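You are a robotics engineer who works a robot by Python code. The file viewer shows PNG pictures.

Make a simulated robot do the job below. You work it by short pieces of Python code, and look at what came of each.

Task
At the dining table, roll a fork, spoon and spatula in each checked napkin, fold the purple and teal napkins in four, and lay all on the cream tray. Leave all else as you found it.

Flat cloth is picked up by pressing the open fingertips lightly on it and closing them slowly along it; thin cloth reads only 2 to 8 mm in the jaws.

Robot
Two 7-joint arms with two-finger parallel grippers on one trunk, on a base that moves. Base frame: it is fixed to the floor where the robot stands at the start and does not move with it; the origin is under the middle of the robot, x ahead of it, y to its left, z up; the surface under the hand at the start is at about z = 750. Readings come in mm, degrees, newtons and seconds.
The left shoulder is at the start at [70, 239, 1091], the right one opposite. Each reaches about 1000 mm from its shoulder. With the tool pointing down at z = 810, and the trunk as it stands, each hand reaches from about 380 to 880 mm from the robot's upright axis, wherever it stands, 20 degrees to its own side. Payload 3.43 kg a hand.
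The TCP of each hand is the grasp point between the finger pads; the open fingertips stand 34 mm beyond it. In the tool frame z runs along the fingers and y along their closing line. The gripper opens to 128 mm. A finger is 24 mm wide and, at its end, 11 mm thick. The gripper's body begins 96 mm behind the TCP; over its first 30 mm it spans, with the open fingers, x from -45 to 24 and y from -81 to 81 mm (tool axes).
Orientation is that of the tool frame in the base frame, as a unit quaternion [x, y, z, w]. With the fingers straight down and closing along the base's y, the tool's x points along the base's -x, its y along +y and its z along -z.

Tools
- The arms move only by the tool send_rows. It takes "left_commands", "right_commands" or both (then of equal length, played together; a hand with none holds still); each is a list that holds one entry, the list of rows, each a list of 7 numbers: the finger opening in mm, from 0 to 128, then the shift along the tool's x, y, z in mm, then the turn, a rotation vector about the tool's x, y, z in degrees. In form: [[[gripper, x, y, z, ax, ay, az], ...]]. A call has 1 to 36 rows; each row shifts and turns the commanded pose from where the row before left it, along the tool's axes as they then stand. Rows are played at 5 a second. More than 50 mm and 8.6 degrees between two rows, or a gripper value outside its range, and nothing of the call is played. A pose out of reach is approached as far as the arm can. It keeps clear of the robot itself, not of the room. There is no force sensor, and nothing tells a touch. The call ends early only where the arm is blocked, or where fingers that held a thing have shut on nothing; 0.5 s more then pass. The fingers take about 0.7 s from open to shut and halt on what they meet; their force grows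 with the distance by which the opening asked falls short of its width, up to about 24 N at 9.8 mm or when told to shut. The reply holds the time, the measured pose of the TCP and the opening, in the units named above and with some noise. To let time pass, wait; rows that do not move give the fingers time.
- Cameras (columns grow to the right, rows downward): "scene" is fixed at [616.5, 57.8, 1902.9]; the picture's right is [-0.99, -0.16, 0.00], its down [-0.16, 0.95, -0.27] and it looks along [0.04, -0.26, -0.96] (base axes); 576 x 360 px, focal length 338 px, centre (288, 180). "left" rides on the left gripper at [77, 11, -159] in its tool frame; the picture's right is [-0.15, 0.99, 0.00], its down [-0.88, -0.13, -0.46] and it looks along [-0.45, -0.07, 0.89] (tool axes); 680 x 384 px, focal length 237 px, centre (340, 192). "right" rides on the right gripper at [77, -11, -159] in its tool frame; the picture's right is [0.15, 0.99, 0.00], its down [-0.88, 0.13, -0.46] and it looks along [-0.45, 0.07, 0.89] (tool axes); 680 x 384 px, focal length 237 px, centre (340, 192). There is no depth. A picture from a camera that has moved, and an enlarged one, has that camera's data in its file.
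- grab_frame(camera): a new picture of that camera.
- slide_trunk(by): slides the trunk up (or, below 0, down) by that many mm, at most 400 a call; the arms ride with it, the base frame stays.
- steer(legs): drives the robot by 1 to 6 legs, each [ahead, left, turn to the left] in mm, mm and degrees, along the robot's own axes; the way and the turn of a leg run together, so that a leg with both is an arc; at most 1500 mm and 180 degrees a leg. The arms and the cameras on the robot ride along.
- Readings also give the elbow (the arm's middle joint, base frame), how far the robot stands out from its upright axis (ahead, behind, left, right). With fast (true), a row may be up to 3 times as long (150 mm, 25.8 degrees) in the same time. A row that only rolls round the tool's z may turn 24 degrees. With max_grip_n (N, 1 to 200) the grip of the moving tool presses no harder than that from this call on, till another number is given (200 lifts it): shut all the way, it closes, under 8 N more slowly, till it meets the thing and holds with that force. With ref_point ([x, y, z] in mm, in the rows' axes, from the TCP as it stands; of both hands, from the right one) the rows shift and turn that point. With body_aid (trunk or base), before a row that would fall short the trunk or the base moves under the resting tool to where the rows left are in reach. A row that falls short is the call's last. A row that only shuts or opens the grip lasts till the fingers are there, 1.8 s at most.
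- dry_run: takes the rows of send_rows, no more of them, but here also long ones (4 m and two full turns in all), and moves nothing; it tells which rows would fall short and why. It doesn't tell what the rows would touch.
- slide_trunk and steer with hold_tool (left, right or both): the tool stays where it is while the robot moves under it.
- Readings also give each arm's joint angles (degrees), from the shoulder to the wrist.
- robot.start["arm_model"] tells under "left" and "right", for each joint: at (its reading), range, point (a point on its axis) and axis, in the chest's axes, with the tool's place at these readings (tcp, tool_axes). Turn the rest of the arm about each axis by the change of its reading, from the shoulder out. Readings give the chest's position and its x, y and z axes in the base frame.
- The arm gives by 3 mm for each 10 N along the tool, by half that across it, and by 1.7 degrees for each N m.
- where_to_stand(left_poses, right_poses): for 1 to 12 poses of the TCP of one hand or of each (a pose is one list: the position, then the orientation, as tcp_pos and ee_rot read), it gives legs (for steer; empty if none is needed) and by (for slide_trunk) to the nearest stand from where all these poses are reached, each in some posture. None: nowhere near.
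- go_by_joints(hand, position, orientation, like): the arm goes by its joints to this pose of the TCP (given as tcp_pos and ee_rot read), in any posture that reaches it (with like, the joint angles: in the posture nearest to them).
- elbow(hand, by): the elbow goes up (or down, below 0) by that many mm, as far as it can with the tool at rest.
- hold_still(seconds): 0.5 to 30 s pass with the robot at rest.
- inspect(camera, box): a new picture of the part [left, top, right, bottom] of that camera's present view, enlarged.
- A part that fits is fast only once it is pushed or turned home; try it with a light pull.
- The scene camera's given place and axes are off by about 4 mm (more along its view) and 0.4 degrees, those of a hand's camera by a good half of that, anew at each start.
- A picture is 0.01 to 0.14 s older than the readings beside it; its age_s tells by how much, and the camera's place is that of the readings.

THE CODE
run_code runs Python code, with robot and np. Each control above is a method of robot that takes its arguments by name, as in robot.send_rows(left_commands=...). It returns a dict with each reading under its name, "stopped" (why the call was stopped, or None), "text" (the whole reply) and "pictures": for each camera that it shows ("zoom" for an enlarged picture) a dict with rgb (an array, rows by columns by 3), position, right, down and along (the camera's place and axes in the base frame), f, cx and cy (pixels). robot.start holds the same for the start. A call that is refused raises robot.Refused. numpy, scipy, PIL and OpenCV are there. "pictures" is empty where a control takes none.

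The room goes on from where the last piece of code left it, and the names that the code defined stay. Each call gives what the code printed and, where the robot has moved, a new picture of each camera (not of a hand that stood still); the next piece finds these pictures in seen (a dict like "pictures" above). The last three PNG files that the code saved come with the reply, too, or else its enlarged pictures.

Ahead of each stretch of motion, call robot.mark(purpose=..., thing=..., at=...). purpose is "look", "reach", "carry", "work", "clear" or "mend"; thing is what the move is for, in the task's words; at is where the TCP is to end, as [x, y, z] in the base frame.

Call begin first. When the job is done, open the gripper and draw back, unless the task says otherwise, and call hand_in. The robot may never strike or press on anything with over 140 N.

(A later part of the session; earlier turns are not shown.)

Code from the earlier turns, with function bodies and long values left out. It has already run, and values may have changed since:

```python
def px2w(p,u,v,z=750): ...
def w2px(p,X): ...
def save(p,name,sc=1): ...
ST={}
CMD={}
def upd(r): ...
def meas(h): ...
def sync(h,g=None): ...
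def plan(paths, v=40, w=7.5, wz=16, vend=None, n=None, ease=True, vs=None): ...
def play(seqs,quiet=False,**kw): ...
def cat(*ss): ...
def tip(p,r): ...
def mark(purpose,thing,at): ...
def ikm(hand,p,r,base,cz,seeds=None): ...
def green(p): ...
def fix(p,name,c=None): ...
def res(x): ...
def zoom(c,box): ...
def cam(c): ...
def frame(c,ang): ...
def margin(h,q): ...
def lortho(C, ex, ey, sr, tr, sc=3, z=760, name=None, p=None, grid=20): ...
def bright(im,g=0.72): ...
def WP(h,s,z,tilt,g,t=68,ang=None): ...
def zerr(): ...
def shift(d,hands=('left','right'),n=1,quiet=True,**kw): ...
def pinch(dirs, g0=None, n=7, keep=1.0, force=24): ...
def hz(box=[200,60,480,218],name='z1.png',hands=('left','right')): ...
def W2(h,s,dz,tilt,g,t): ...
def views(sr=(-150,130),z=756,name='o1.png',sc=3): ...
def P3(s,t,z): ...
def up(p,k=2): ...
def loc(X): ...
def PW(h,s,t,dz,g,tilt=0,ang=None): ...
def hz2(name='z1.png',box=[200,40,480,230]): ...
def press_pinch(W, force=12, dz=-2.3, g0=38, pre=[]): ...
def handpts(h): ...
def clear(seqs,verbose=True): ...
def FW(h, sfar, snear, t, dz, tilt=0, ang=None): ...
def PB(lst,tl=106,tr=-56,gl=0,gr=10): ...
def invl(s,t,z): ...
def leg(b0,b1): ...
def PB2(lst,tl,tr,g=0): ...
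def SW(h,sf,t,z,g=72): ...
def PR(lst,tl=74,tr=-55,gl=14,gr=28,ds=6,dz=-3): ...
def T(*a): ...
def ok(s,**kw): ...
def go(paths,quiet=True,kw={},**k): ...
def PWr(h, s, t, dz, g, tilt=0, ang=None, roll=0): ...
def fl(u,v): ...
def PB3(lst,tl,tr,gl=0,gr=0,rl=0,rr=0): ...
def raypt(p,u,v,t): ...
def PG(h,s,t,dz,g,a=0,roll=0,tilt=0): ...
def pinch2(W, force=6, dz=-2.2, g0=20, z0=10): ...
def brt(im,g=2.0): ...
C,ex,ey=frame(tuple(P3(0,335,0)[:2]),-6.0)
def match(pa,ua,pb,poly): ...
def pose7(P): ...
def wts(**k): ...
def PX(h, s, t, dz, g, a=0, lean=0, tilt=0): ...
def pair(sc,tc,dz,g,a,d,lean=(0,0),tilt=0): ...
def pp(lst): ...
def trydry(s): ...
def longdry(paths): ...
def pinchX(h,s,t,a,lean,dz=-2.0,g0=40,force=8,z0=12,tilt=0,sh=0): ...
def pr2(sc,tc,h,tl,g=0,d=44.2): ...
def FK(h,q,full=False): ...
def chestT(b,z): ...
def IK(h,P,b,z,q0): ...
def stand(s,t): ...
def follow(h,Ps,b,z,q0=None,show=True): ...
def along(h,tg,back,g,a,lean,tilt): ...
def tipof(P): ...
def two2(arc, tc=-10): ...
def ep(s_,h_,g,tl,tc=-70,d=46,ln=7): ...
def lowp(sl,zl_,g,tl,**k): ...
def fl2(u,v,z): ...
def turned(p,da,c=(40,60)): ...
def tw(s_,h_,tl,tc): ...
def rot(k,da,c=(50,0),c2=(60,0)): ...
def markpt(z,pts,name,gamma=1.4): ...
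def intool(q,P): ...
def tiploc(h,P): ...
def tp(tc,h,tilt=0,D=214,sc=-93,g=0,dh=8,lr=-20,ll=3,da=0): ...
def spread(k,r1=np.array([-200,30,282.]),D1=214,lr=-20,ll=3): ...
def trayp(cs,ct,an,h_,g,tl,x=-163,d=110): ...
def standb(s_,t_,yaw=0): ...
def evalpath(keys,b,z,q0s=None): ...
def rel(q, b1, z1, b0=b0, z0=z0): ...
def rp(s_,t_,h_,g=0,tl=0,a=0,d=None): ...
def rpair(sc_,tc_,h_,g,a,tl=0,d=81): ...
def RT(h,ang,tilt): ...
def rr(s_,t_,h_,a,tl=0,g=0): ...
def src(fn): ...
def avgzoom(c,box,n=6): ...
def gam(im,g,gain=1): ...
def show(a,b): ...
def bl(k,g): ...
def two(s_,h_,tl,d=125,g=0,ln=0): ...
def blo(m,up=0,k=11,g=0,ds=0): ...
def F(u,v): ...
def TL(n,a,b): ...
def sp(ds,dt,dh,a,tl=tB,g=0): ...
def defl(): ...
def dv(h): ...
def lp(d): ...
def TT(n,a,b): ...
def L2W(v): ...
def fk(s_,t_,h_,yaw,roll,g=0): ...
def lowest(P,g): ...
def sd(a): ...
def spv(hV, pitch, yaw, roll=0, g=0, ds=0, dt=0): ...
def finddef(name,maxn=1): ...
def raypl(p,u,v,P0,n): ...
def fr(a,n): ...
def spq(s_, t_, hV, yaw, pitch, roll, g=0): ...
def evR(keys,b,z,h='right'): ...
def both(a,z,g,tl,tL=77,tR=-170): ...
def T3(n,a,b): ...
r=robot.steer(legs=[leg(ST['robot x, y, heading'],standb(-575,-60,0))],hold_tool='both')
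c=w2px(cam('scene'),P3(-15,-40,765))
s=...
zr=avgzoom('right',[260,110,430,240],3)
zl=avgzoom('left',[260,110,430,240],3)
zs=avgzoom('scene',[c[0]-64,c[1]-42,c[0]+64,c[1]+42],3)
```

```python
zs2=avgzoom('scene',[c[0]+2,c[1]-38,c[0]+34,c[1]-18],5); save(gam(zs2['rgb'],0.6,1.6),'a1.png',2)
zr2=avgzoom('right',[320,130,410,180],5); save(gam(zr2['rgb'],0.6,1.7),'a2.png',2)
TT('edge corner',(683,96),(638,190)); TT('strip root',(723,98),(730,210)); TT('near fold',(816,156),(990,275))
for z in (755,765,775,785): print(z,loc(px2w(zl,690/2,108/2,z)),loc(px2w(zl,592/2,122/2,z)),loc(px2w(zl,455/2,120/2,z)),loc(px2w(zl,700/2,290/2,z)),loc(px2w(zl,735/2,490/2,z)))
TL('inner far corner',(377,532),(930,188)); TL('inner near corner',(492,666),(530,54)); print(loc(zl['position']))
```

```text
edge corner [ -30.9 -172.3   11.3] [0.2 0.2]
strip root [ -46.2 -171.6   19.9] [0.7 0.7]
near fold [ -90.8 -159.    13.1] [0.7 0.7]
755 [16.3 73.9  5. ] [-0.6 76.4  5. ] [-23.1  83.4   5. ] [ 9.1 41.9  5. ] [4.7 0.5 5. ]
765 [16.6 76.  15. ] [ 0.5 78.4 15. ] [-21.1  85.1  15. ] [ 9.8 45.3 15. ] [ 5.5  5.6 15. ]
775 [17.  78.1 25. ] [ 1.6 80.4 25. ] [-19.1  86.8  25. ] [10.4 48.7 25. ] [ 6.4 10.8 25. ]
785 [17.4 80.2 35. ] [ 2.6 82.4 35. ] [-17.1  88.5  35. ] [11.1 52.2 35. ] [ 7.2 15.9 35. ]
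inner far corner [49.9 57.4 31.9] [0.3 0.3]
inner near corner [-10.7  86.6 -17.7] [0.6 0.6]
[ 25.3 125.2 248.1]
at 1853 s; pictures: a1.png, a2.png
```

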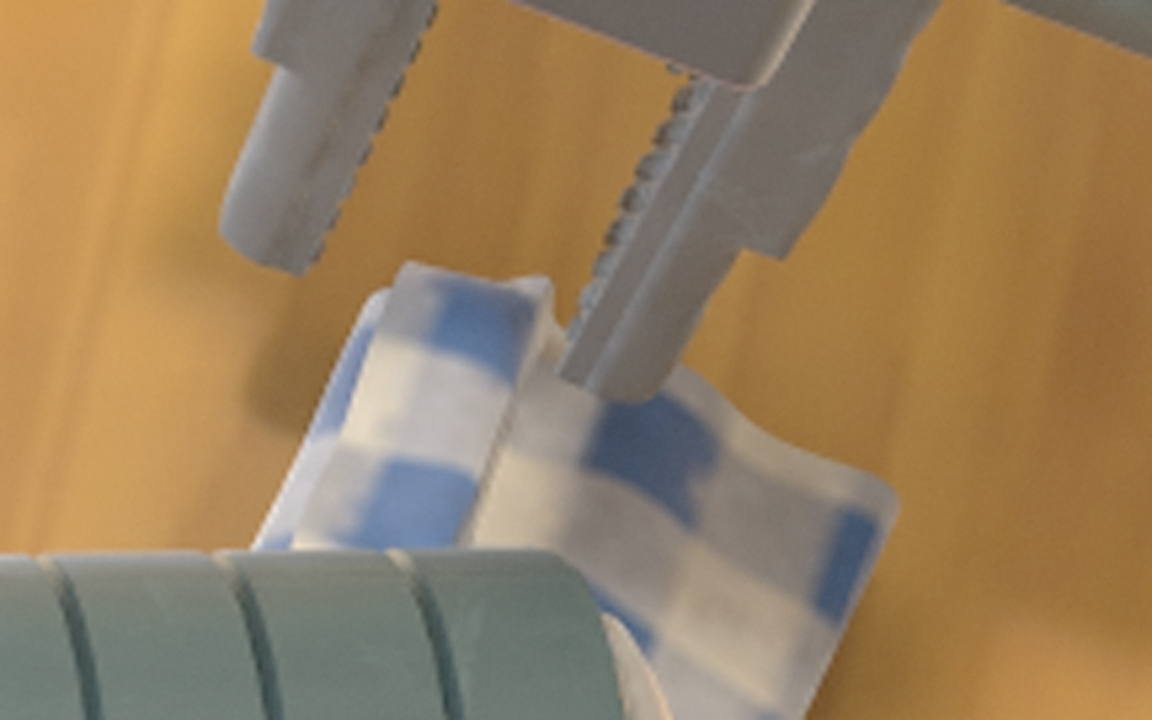

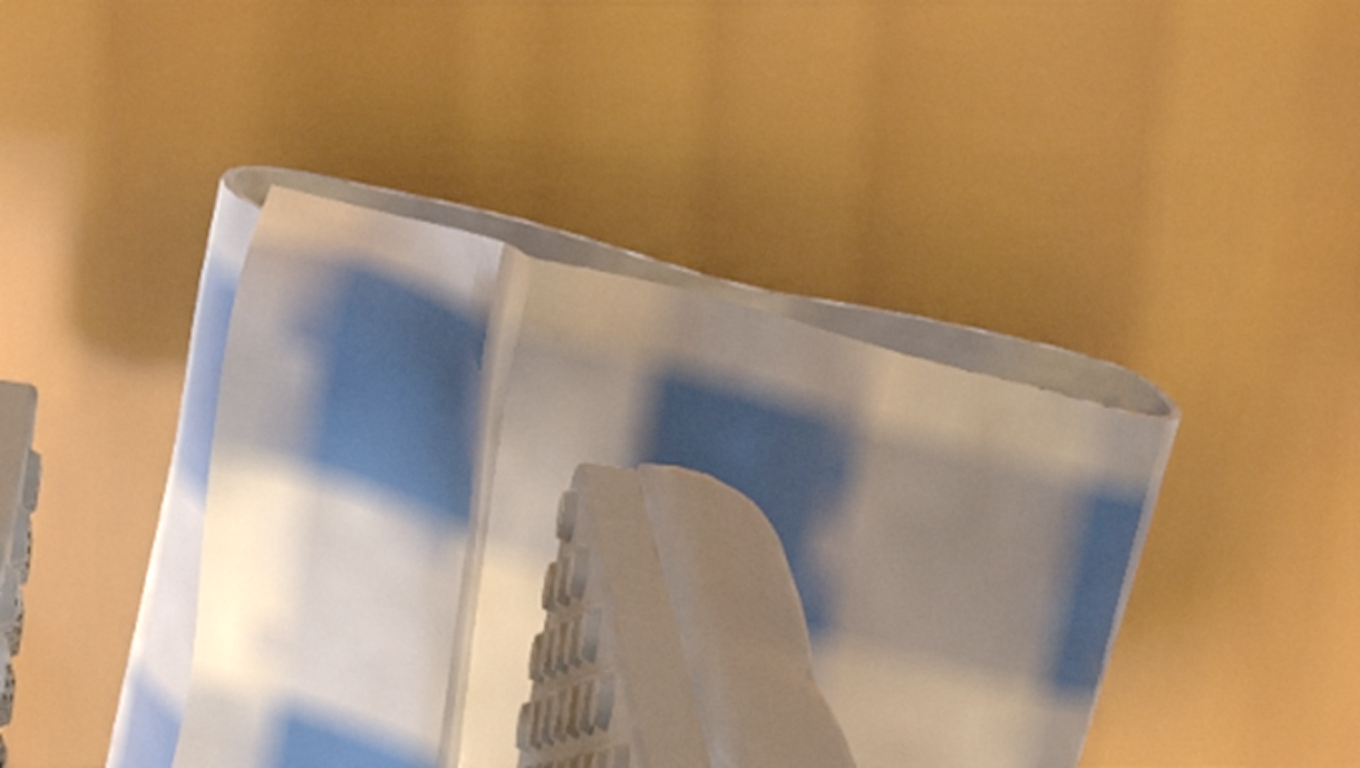

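```python
pr=cam('right'); Pm,Rm=meas('right')
Ro=PX('right',-22,-47,19,0,0,0,14)[1]; Po=P3(-22.3,-47.3,838)-Ro.apply([0,0,34]); Q=Ro*Rm.inv()
old=dict(pr); old['position']=Po+Q.apply(np.array(pr['position'])-Pm)
for k in ('right','down','along'): old[k]=Q.apply(pr[k])
def oldpx(u,v): return (old,340+(u/2-340)/1.6696,145+(v/2-192)/1.6696)
print('edge corner',end=' '); T(oldpx(588,671),(zl,690/2,108/2))
print('ridge end',end=' '); T(oldpx(624,684),(zl,592/2,122/2))
print('near fold',end=' '); T(oldpx(682,692),(zl,455/2,120/2))
print('sq1',end=' '); T(oldpx(626,635),(zl,640/2,288/2))
print('sq2',end=' '); T(oldpx(646,580),(zl,657/2,443/2))
print('sq1 near',end=' '); T(oldpx(686,652),(zl,503/2,280/2))
print('check right corner',end=' '); T(oldpx(1057,35),(zr,990/2,275/2))
print('blade corner',end=' '); print([loc(px2w(*oldpx(908,228),z)) for z in (770,780)])
```

```text
edge corner [15.4 77.1 17.9] [1.4 1.4]
ridge end [-0.4 79.1 17.1] [1.2 1.2]
near fold [-23.6  83.7   6. ] [0.8 0.8]
sq1 [-0.  51.5 22.9] [0.8 0.8]
sq2 [-5.2 23.9 25.1] [0.8 0.8]
sq1 near [-23.3  57.1  15.3] [0.9 0.9]
check right corner [ -90.  -159.8   15.4] [0.5 0.5]
blade corner [array([ -65.9, -108.7,   20. ]), array([ -65.6, -109.2,   30. ])]
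at 1853 s; pictures: none, as the robot has not moved
```

```python
wl,wr=(2.5,67,-12),(-37.5,-157.5,-10)
s=plan({'left':[PX('left',wl[0],wl[1],26,29,wl[2]),PX('left',wl[0],wl[1],10.5,29,wl[2])],'right':[PX('right',wr[0],wr[1],26,26,wr[2]),PX('right',wr[0],wr[1],12,26,wr[2])]},vs=[16,7])
s2={'left':[PX('left',wl[0],wl[1],10.5,g,wl[2]) for g in (22,15,8,0,0)],'right':[PX('right',wr[0],wr[1],12,g,wr[2]) for g in (20,14,8,0,0)]}
mark('mend','blue checked napkin',s['left'][-1][0])
play(ok(cat(s,s2)),quiet=True,max_grip_n=6); print(ST['left_opening'],ST['right_opening'],zerr())
if min(ST['left_opening'],ST['right_opening'])>1.2:
    go({'left':[PX('left',wl[0]-8,wl[1]+2,36,0,wl[2])],'right':[PX('right',wr[0]-8,wr[1]+1,37,0,wr[2])]},v=10); print(ST['left_opening'],ST['right_opening'])
zr=avgzoom('right',[260,110,430,240],3); save(gam(zr['rgb'],0.7,1.4),'a2.png',2)
zl=avgzoom('left',[260,110,430,240],3); save(gam(zl['rgb'],0.65,1.5),'a3.png',2)
zs=avgzoom('scene',[c[0]-64,c[1]-42,c[0]+64,c[1]+42],3); save(gam(zs['rgb'],0.75,1.3),'a1.png',2)
```

```text
2.3 7.3 {'left': (np.float64(762.3), np.float64(0.3)), 'right': (np.float64(760.6), np.float64(0.4))}
2.3 7.6
at 1858 s; pictures: scene, right, left, a2.png, a3.png, a1.png
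```

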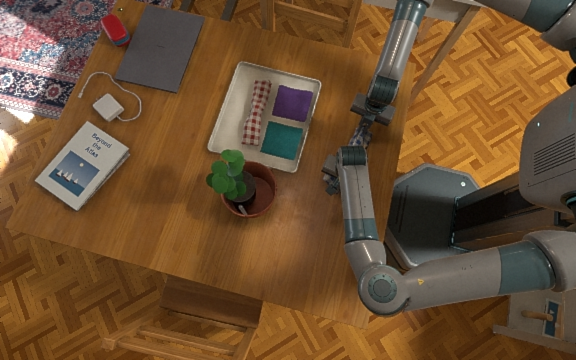

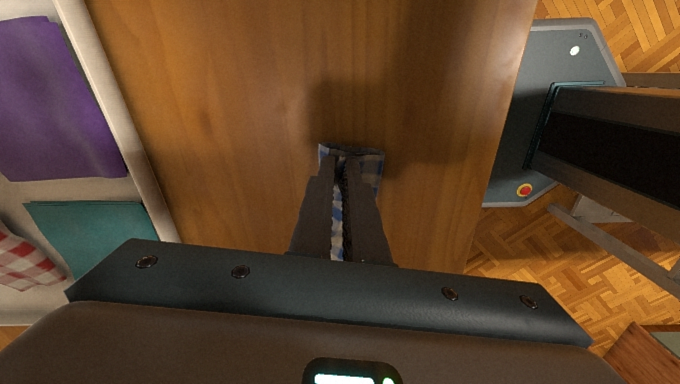

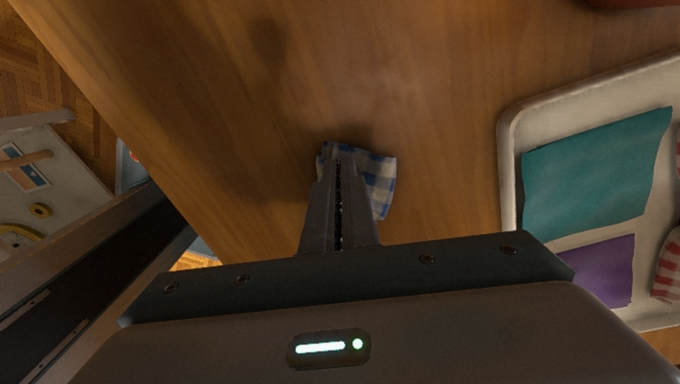

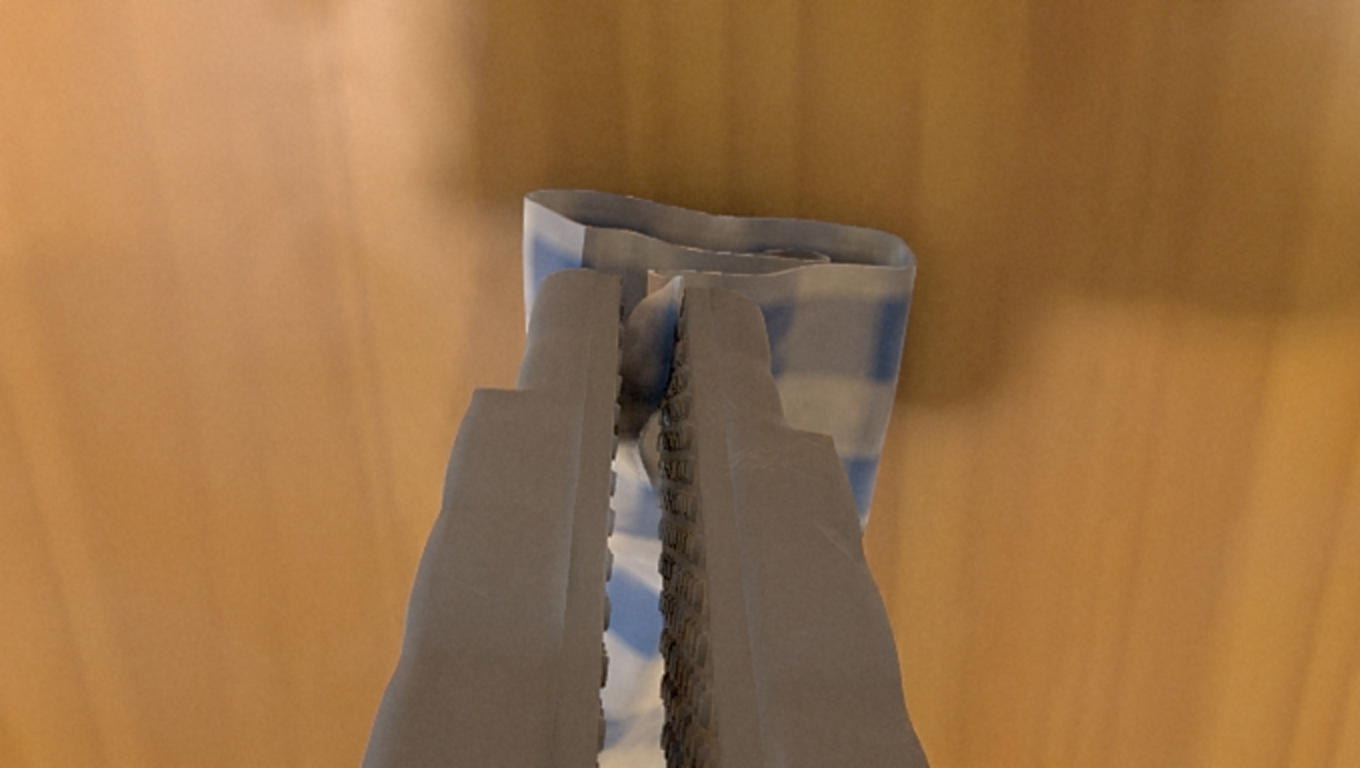

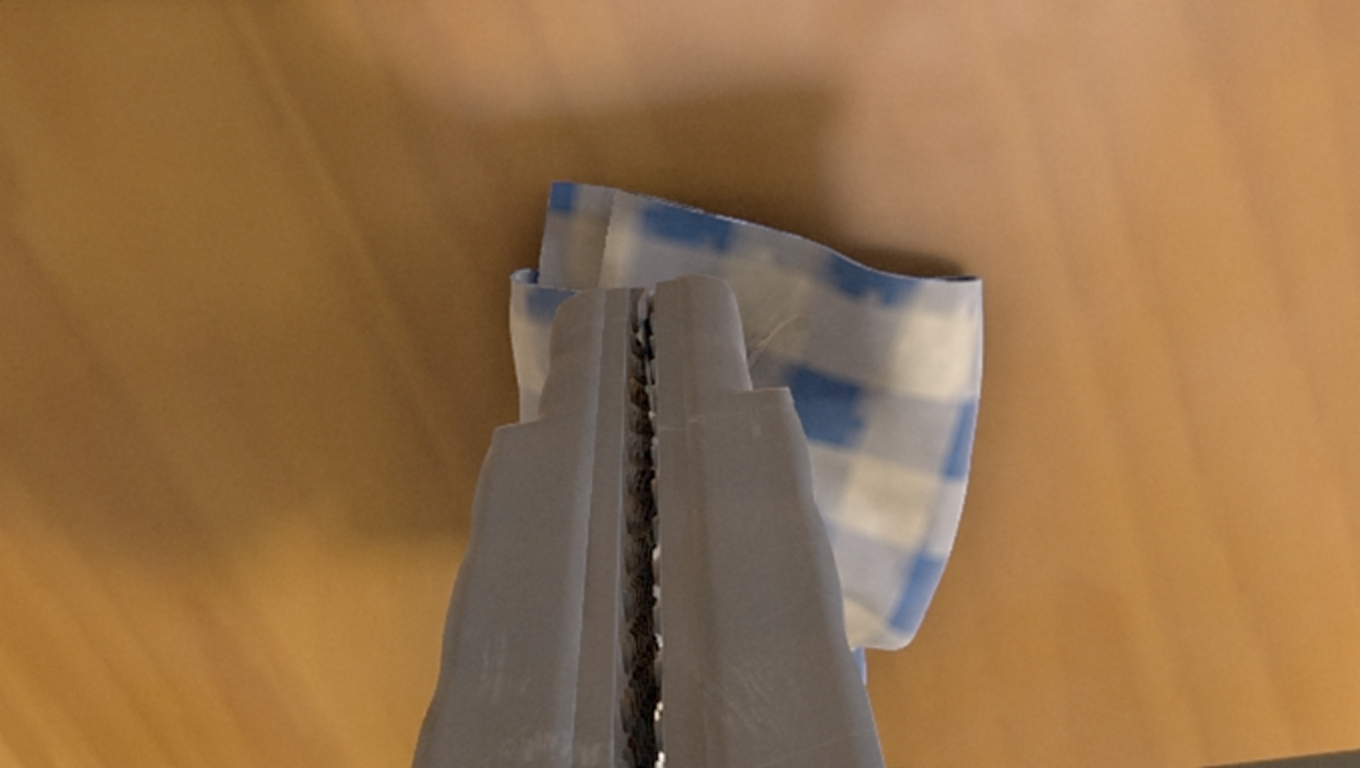

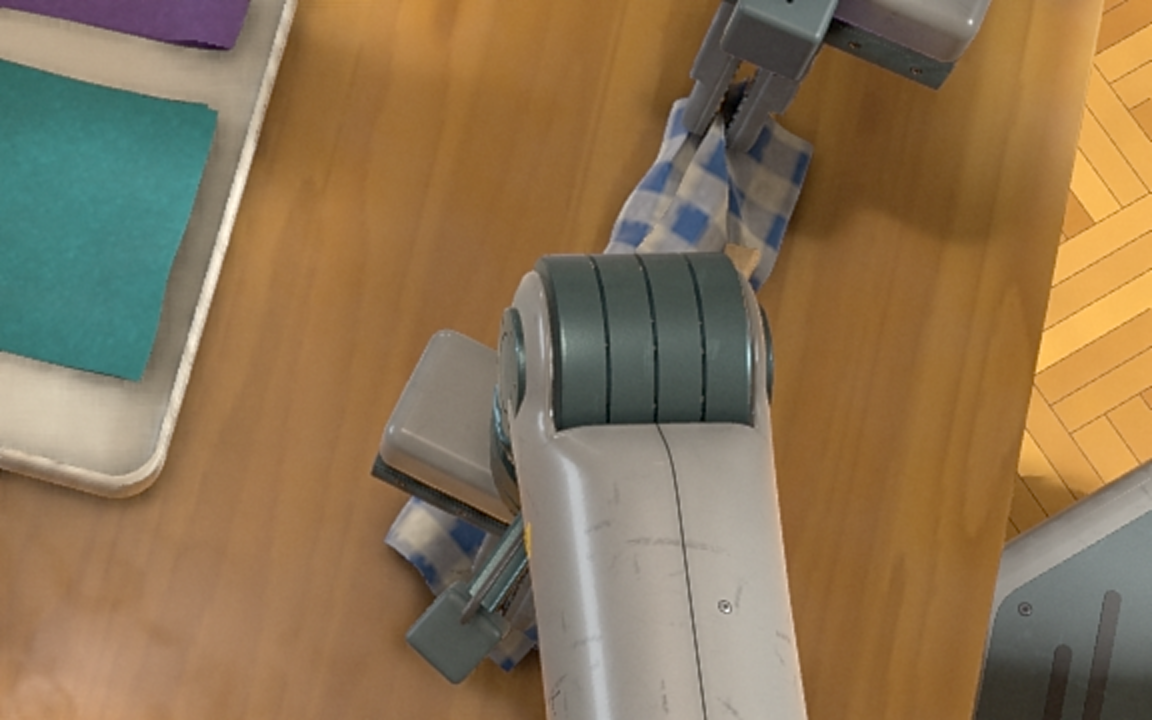

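```python
s=plan({'left':[PX('left',-14,72,50,0,-12),PX('left',-38,80,50,0,-12,0,4),PX('left',-58,85,36,0,-12,0,6)],
        'right':[PX('right',-56,-153,66,0,-11),PX('right',-92,-143,76,0,-12,0,4),PX('right',-124,-136,54,0,-12,0,6)]},v=12); ok(s)
mark('mend','blue checked napkin',PX('right',-160,-130,4,0,0)[0])
play(s,quiet=True); print(ST['left_opening'],ST['right_opening']); defl()
zr=avgzoom('right',[170,110,400,260],3); save(gam(zr['rgb'],0.7,1.4),'a2.png',2)
zl=avgzoom('left',[280,110,510,260],3); save(gam(zl['rgb'],0.65,1.5),'a3.png',2)
zs=avgzoom('scene',[c[0]-54,c[1]-42,c[0]+74,c[1]+42],3); save(gam(zs['rgb'],0.75,1.3),'a1.png',2)
```

```text
2.3 7.6
left defl s,t,z [-0.1  0.5  0.3] rot [0.17 0.23 0.  ]
right defl s,t,z [0.  0.4 0.3] rot [ 0.19  0.39 -0.  ]
at 1862 s; pictures: scene, right, left, a2.png, a3.png, a1.png
```

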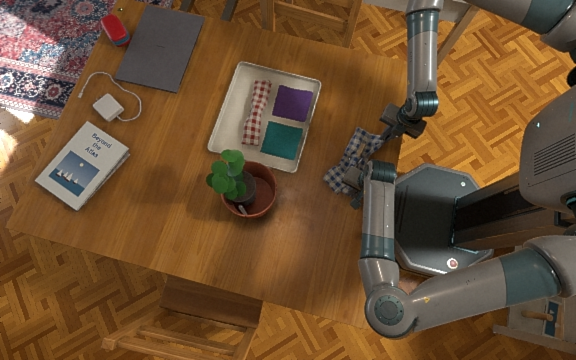

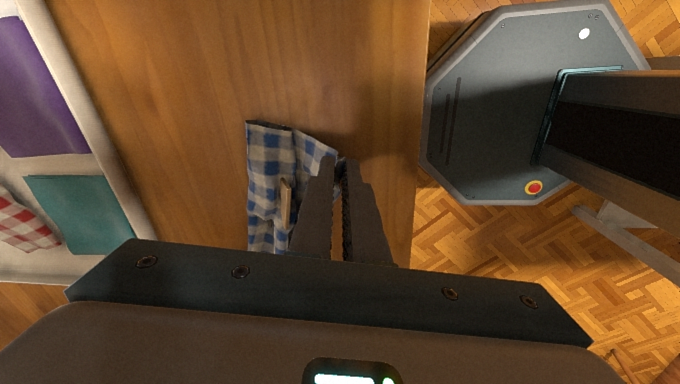

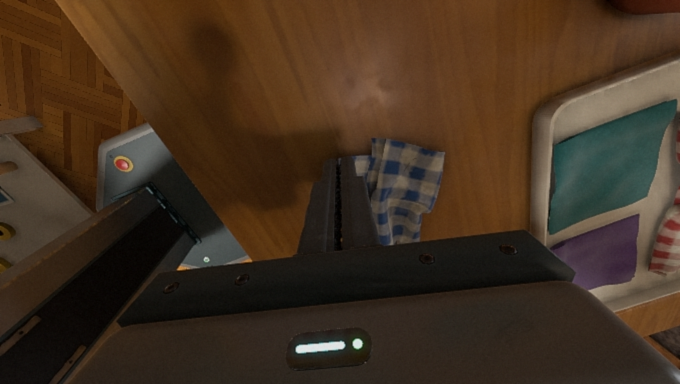

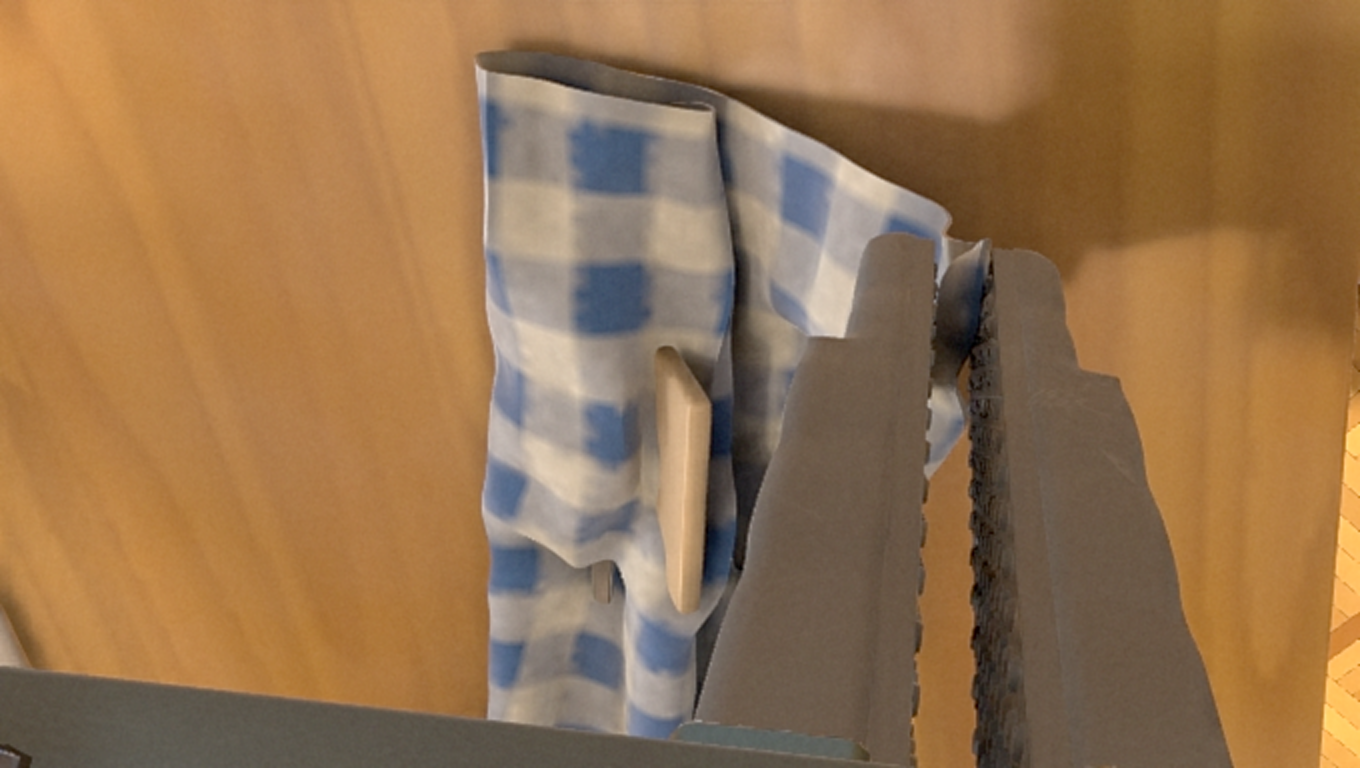

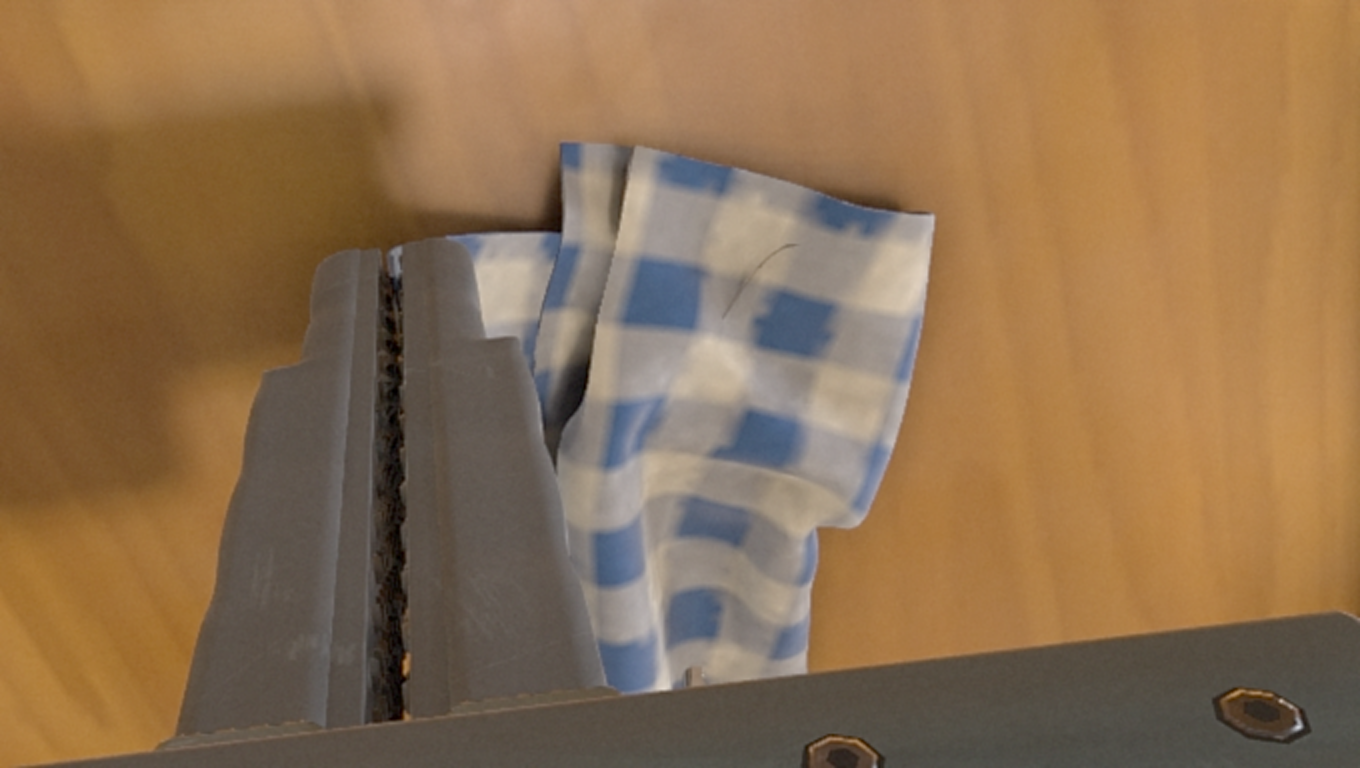

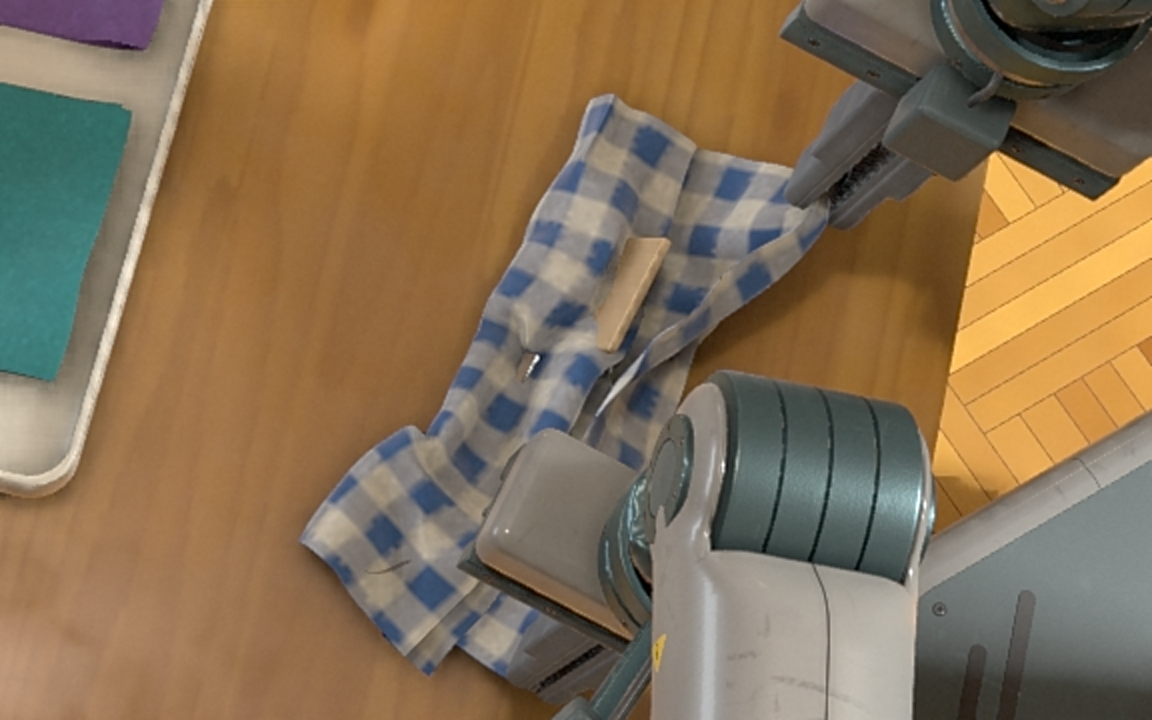

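```python
s=plan({'left':[PX('left',-95,90,26,0,-9,0,6),PX('left',-135,92,16,0,-4,0,4),PX('left',-158,92,5,0,-1,0,1)],
        'right':[PX('right',-142,-134,34,0,-9,0,6),PX('right',-156,-136,18,0,-4,0,4),PX('right',-163,-138,6,0,-1,0,1)]},vs=[14,14,9]); ok(s)
play(s,quiet=True); print(ST['left_opening'],ST['right_opening']); defl()
im=lortho(C,ex,ey,(-210,60),(-220,150),3.4,760,'o1.png')
zr=avgzoom('right',[150,90,400,260],3); save(gam(zr['rgb'],0.7,1.4),'a2.png',2)
zl=avgzoom('left',[280,90,530,260],3); save(gam(zl['rgb'],0.65,1.5),'a3.png',2)
```

```text
2.3 7.6
left defl s,t,z [-0.1  1.   0.8] rot [ 0.06  0.02 -0.13]
right defl s,t,z [0.4 0.5 0.2] rot [-0.26  0.04  0.1 ]
at 1864 s; pictures: scene, right, left, o1.png, a2.png, a3.png
```

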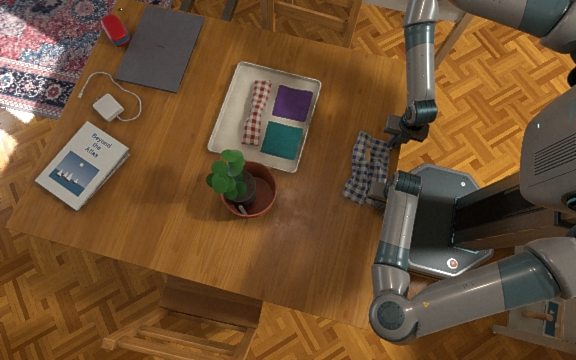

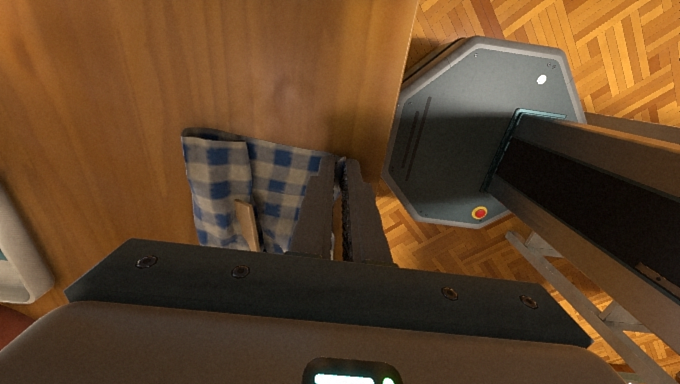

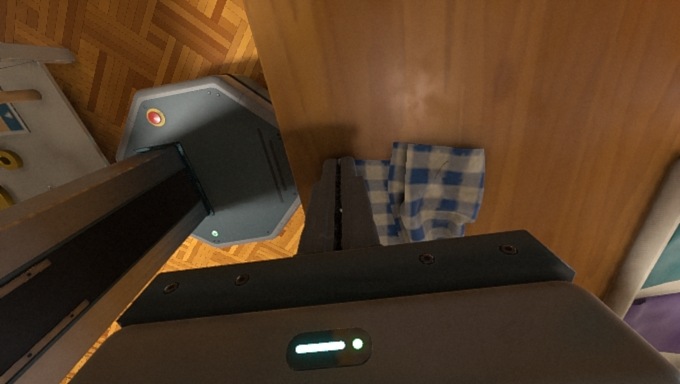

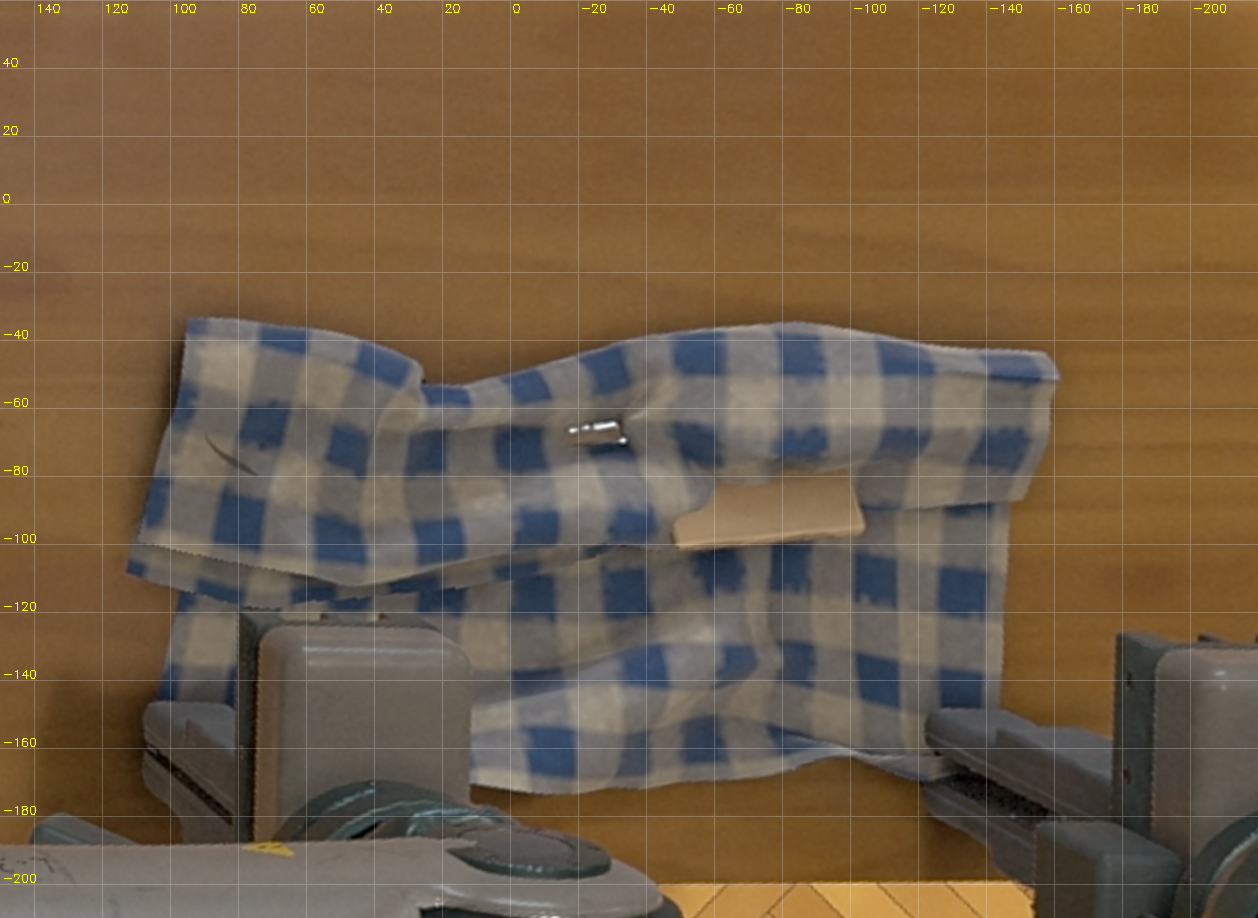

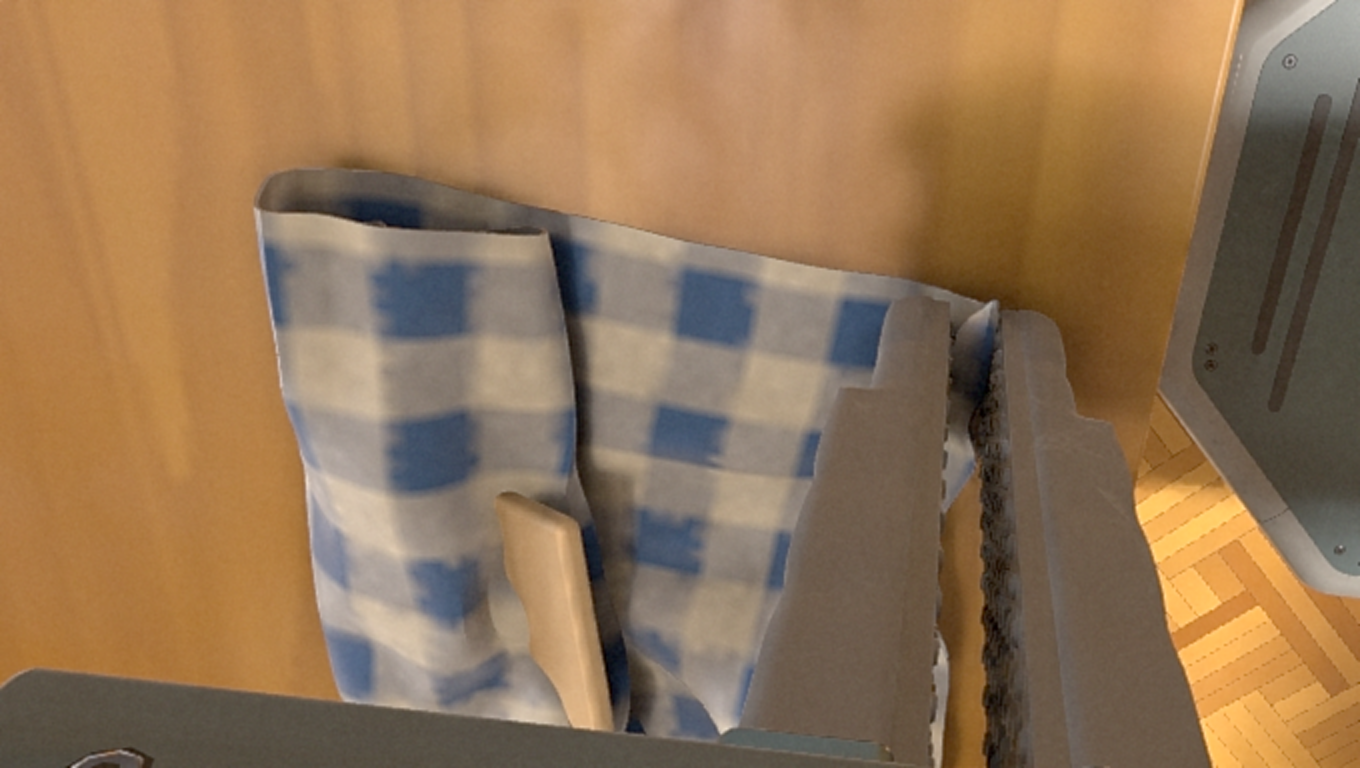

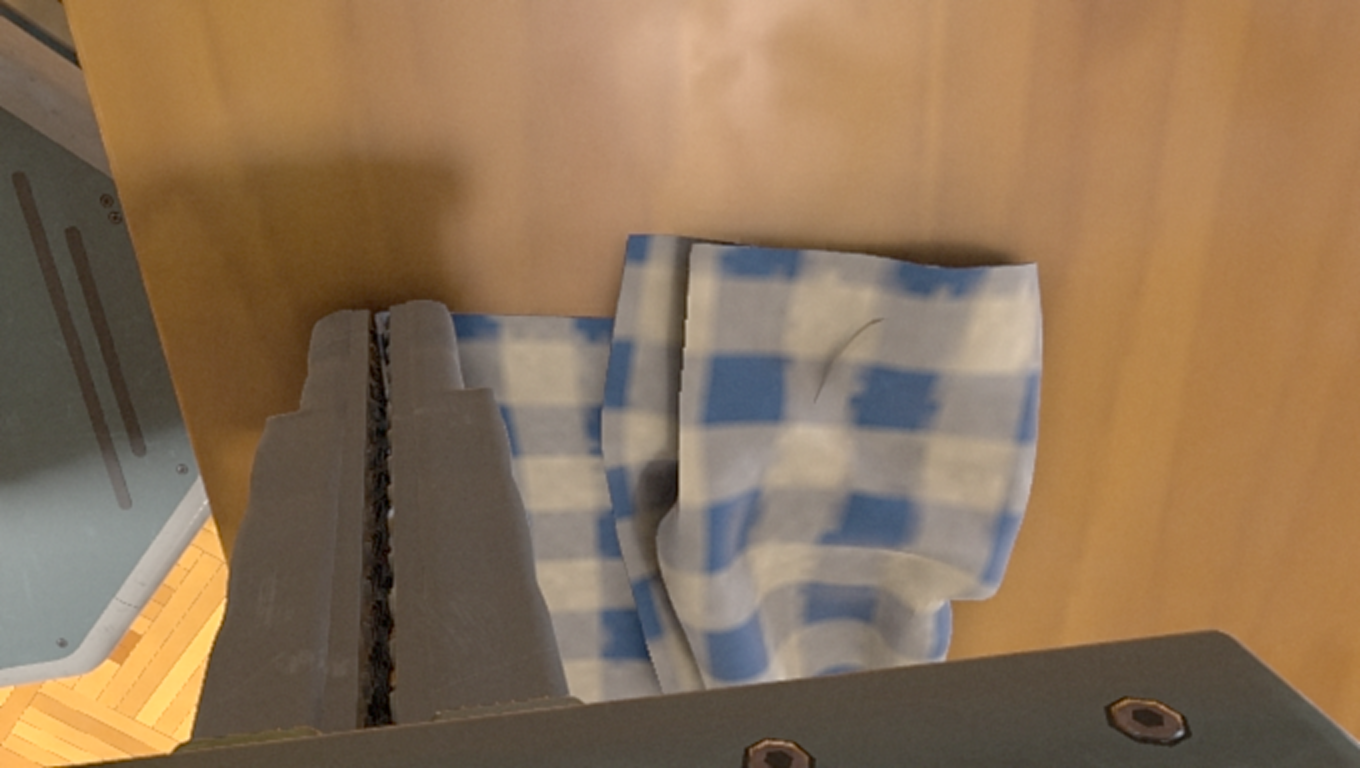

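```python
seq=[{'left':PX('left',-158,92,0.2,0,-1),'right':PX('right',-163,-138,1.5,0,-1)}]
seq+=[{'left':PX('left',-158-(g-2)/2,92,0.2,g,-1),'right':PX('right',-163-max(g-8,0)/2,-138,1.5,g,-1)} for g in (13,19,24)]
seq+=[{'left':PX('left',-169,92,8,24,-1),'right':PX('right',-171,-138,9,24,-1)}]
mark('mend','blue checked napkin',PX('left',-100,98,5,24,0)[0])
play(ok(pp(seq)),quiet=True,max_grip_n=200)
s=plan({'left':[PX('left',-160,94,34,24,0),PX('left',-104,96,44,26,0)],'right':[PX('right',-162,-140,36,24,0),PX('right',-80,-141,48,26,0)]},vs=[16,22]); ok(s)
zl0,zr0=zl,zr
play(s,quiet=True)
zr=avgzoom('right',[260,110,430,240],3); save(gam(zr['rgb'],0.7,1.4),'a2.png',2)
zl=avgzoom('left',[260,110,430,240],3); save(gam(zl['rgb'],0.65,1.5),'a3.png',2)
im=lortho(C,ex,ey,(-210,0),(-220,150),3.4,760,'o1.png')
```

```text
at 1868 s; pictures: scene, right, left, a2.png, a3.png, o1.png
```

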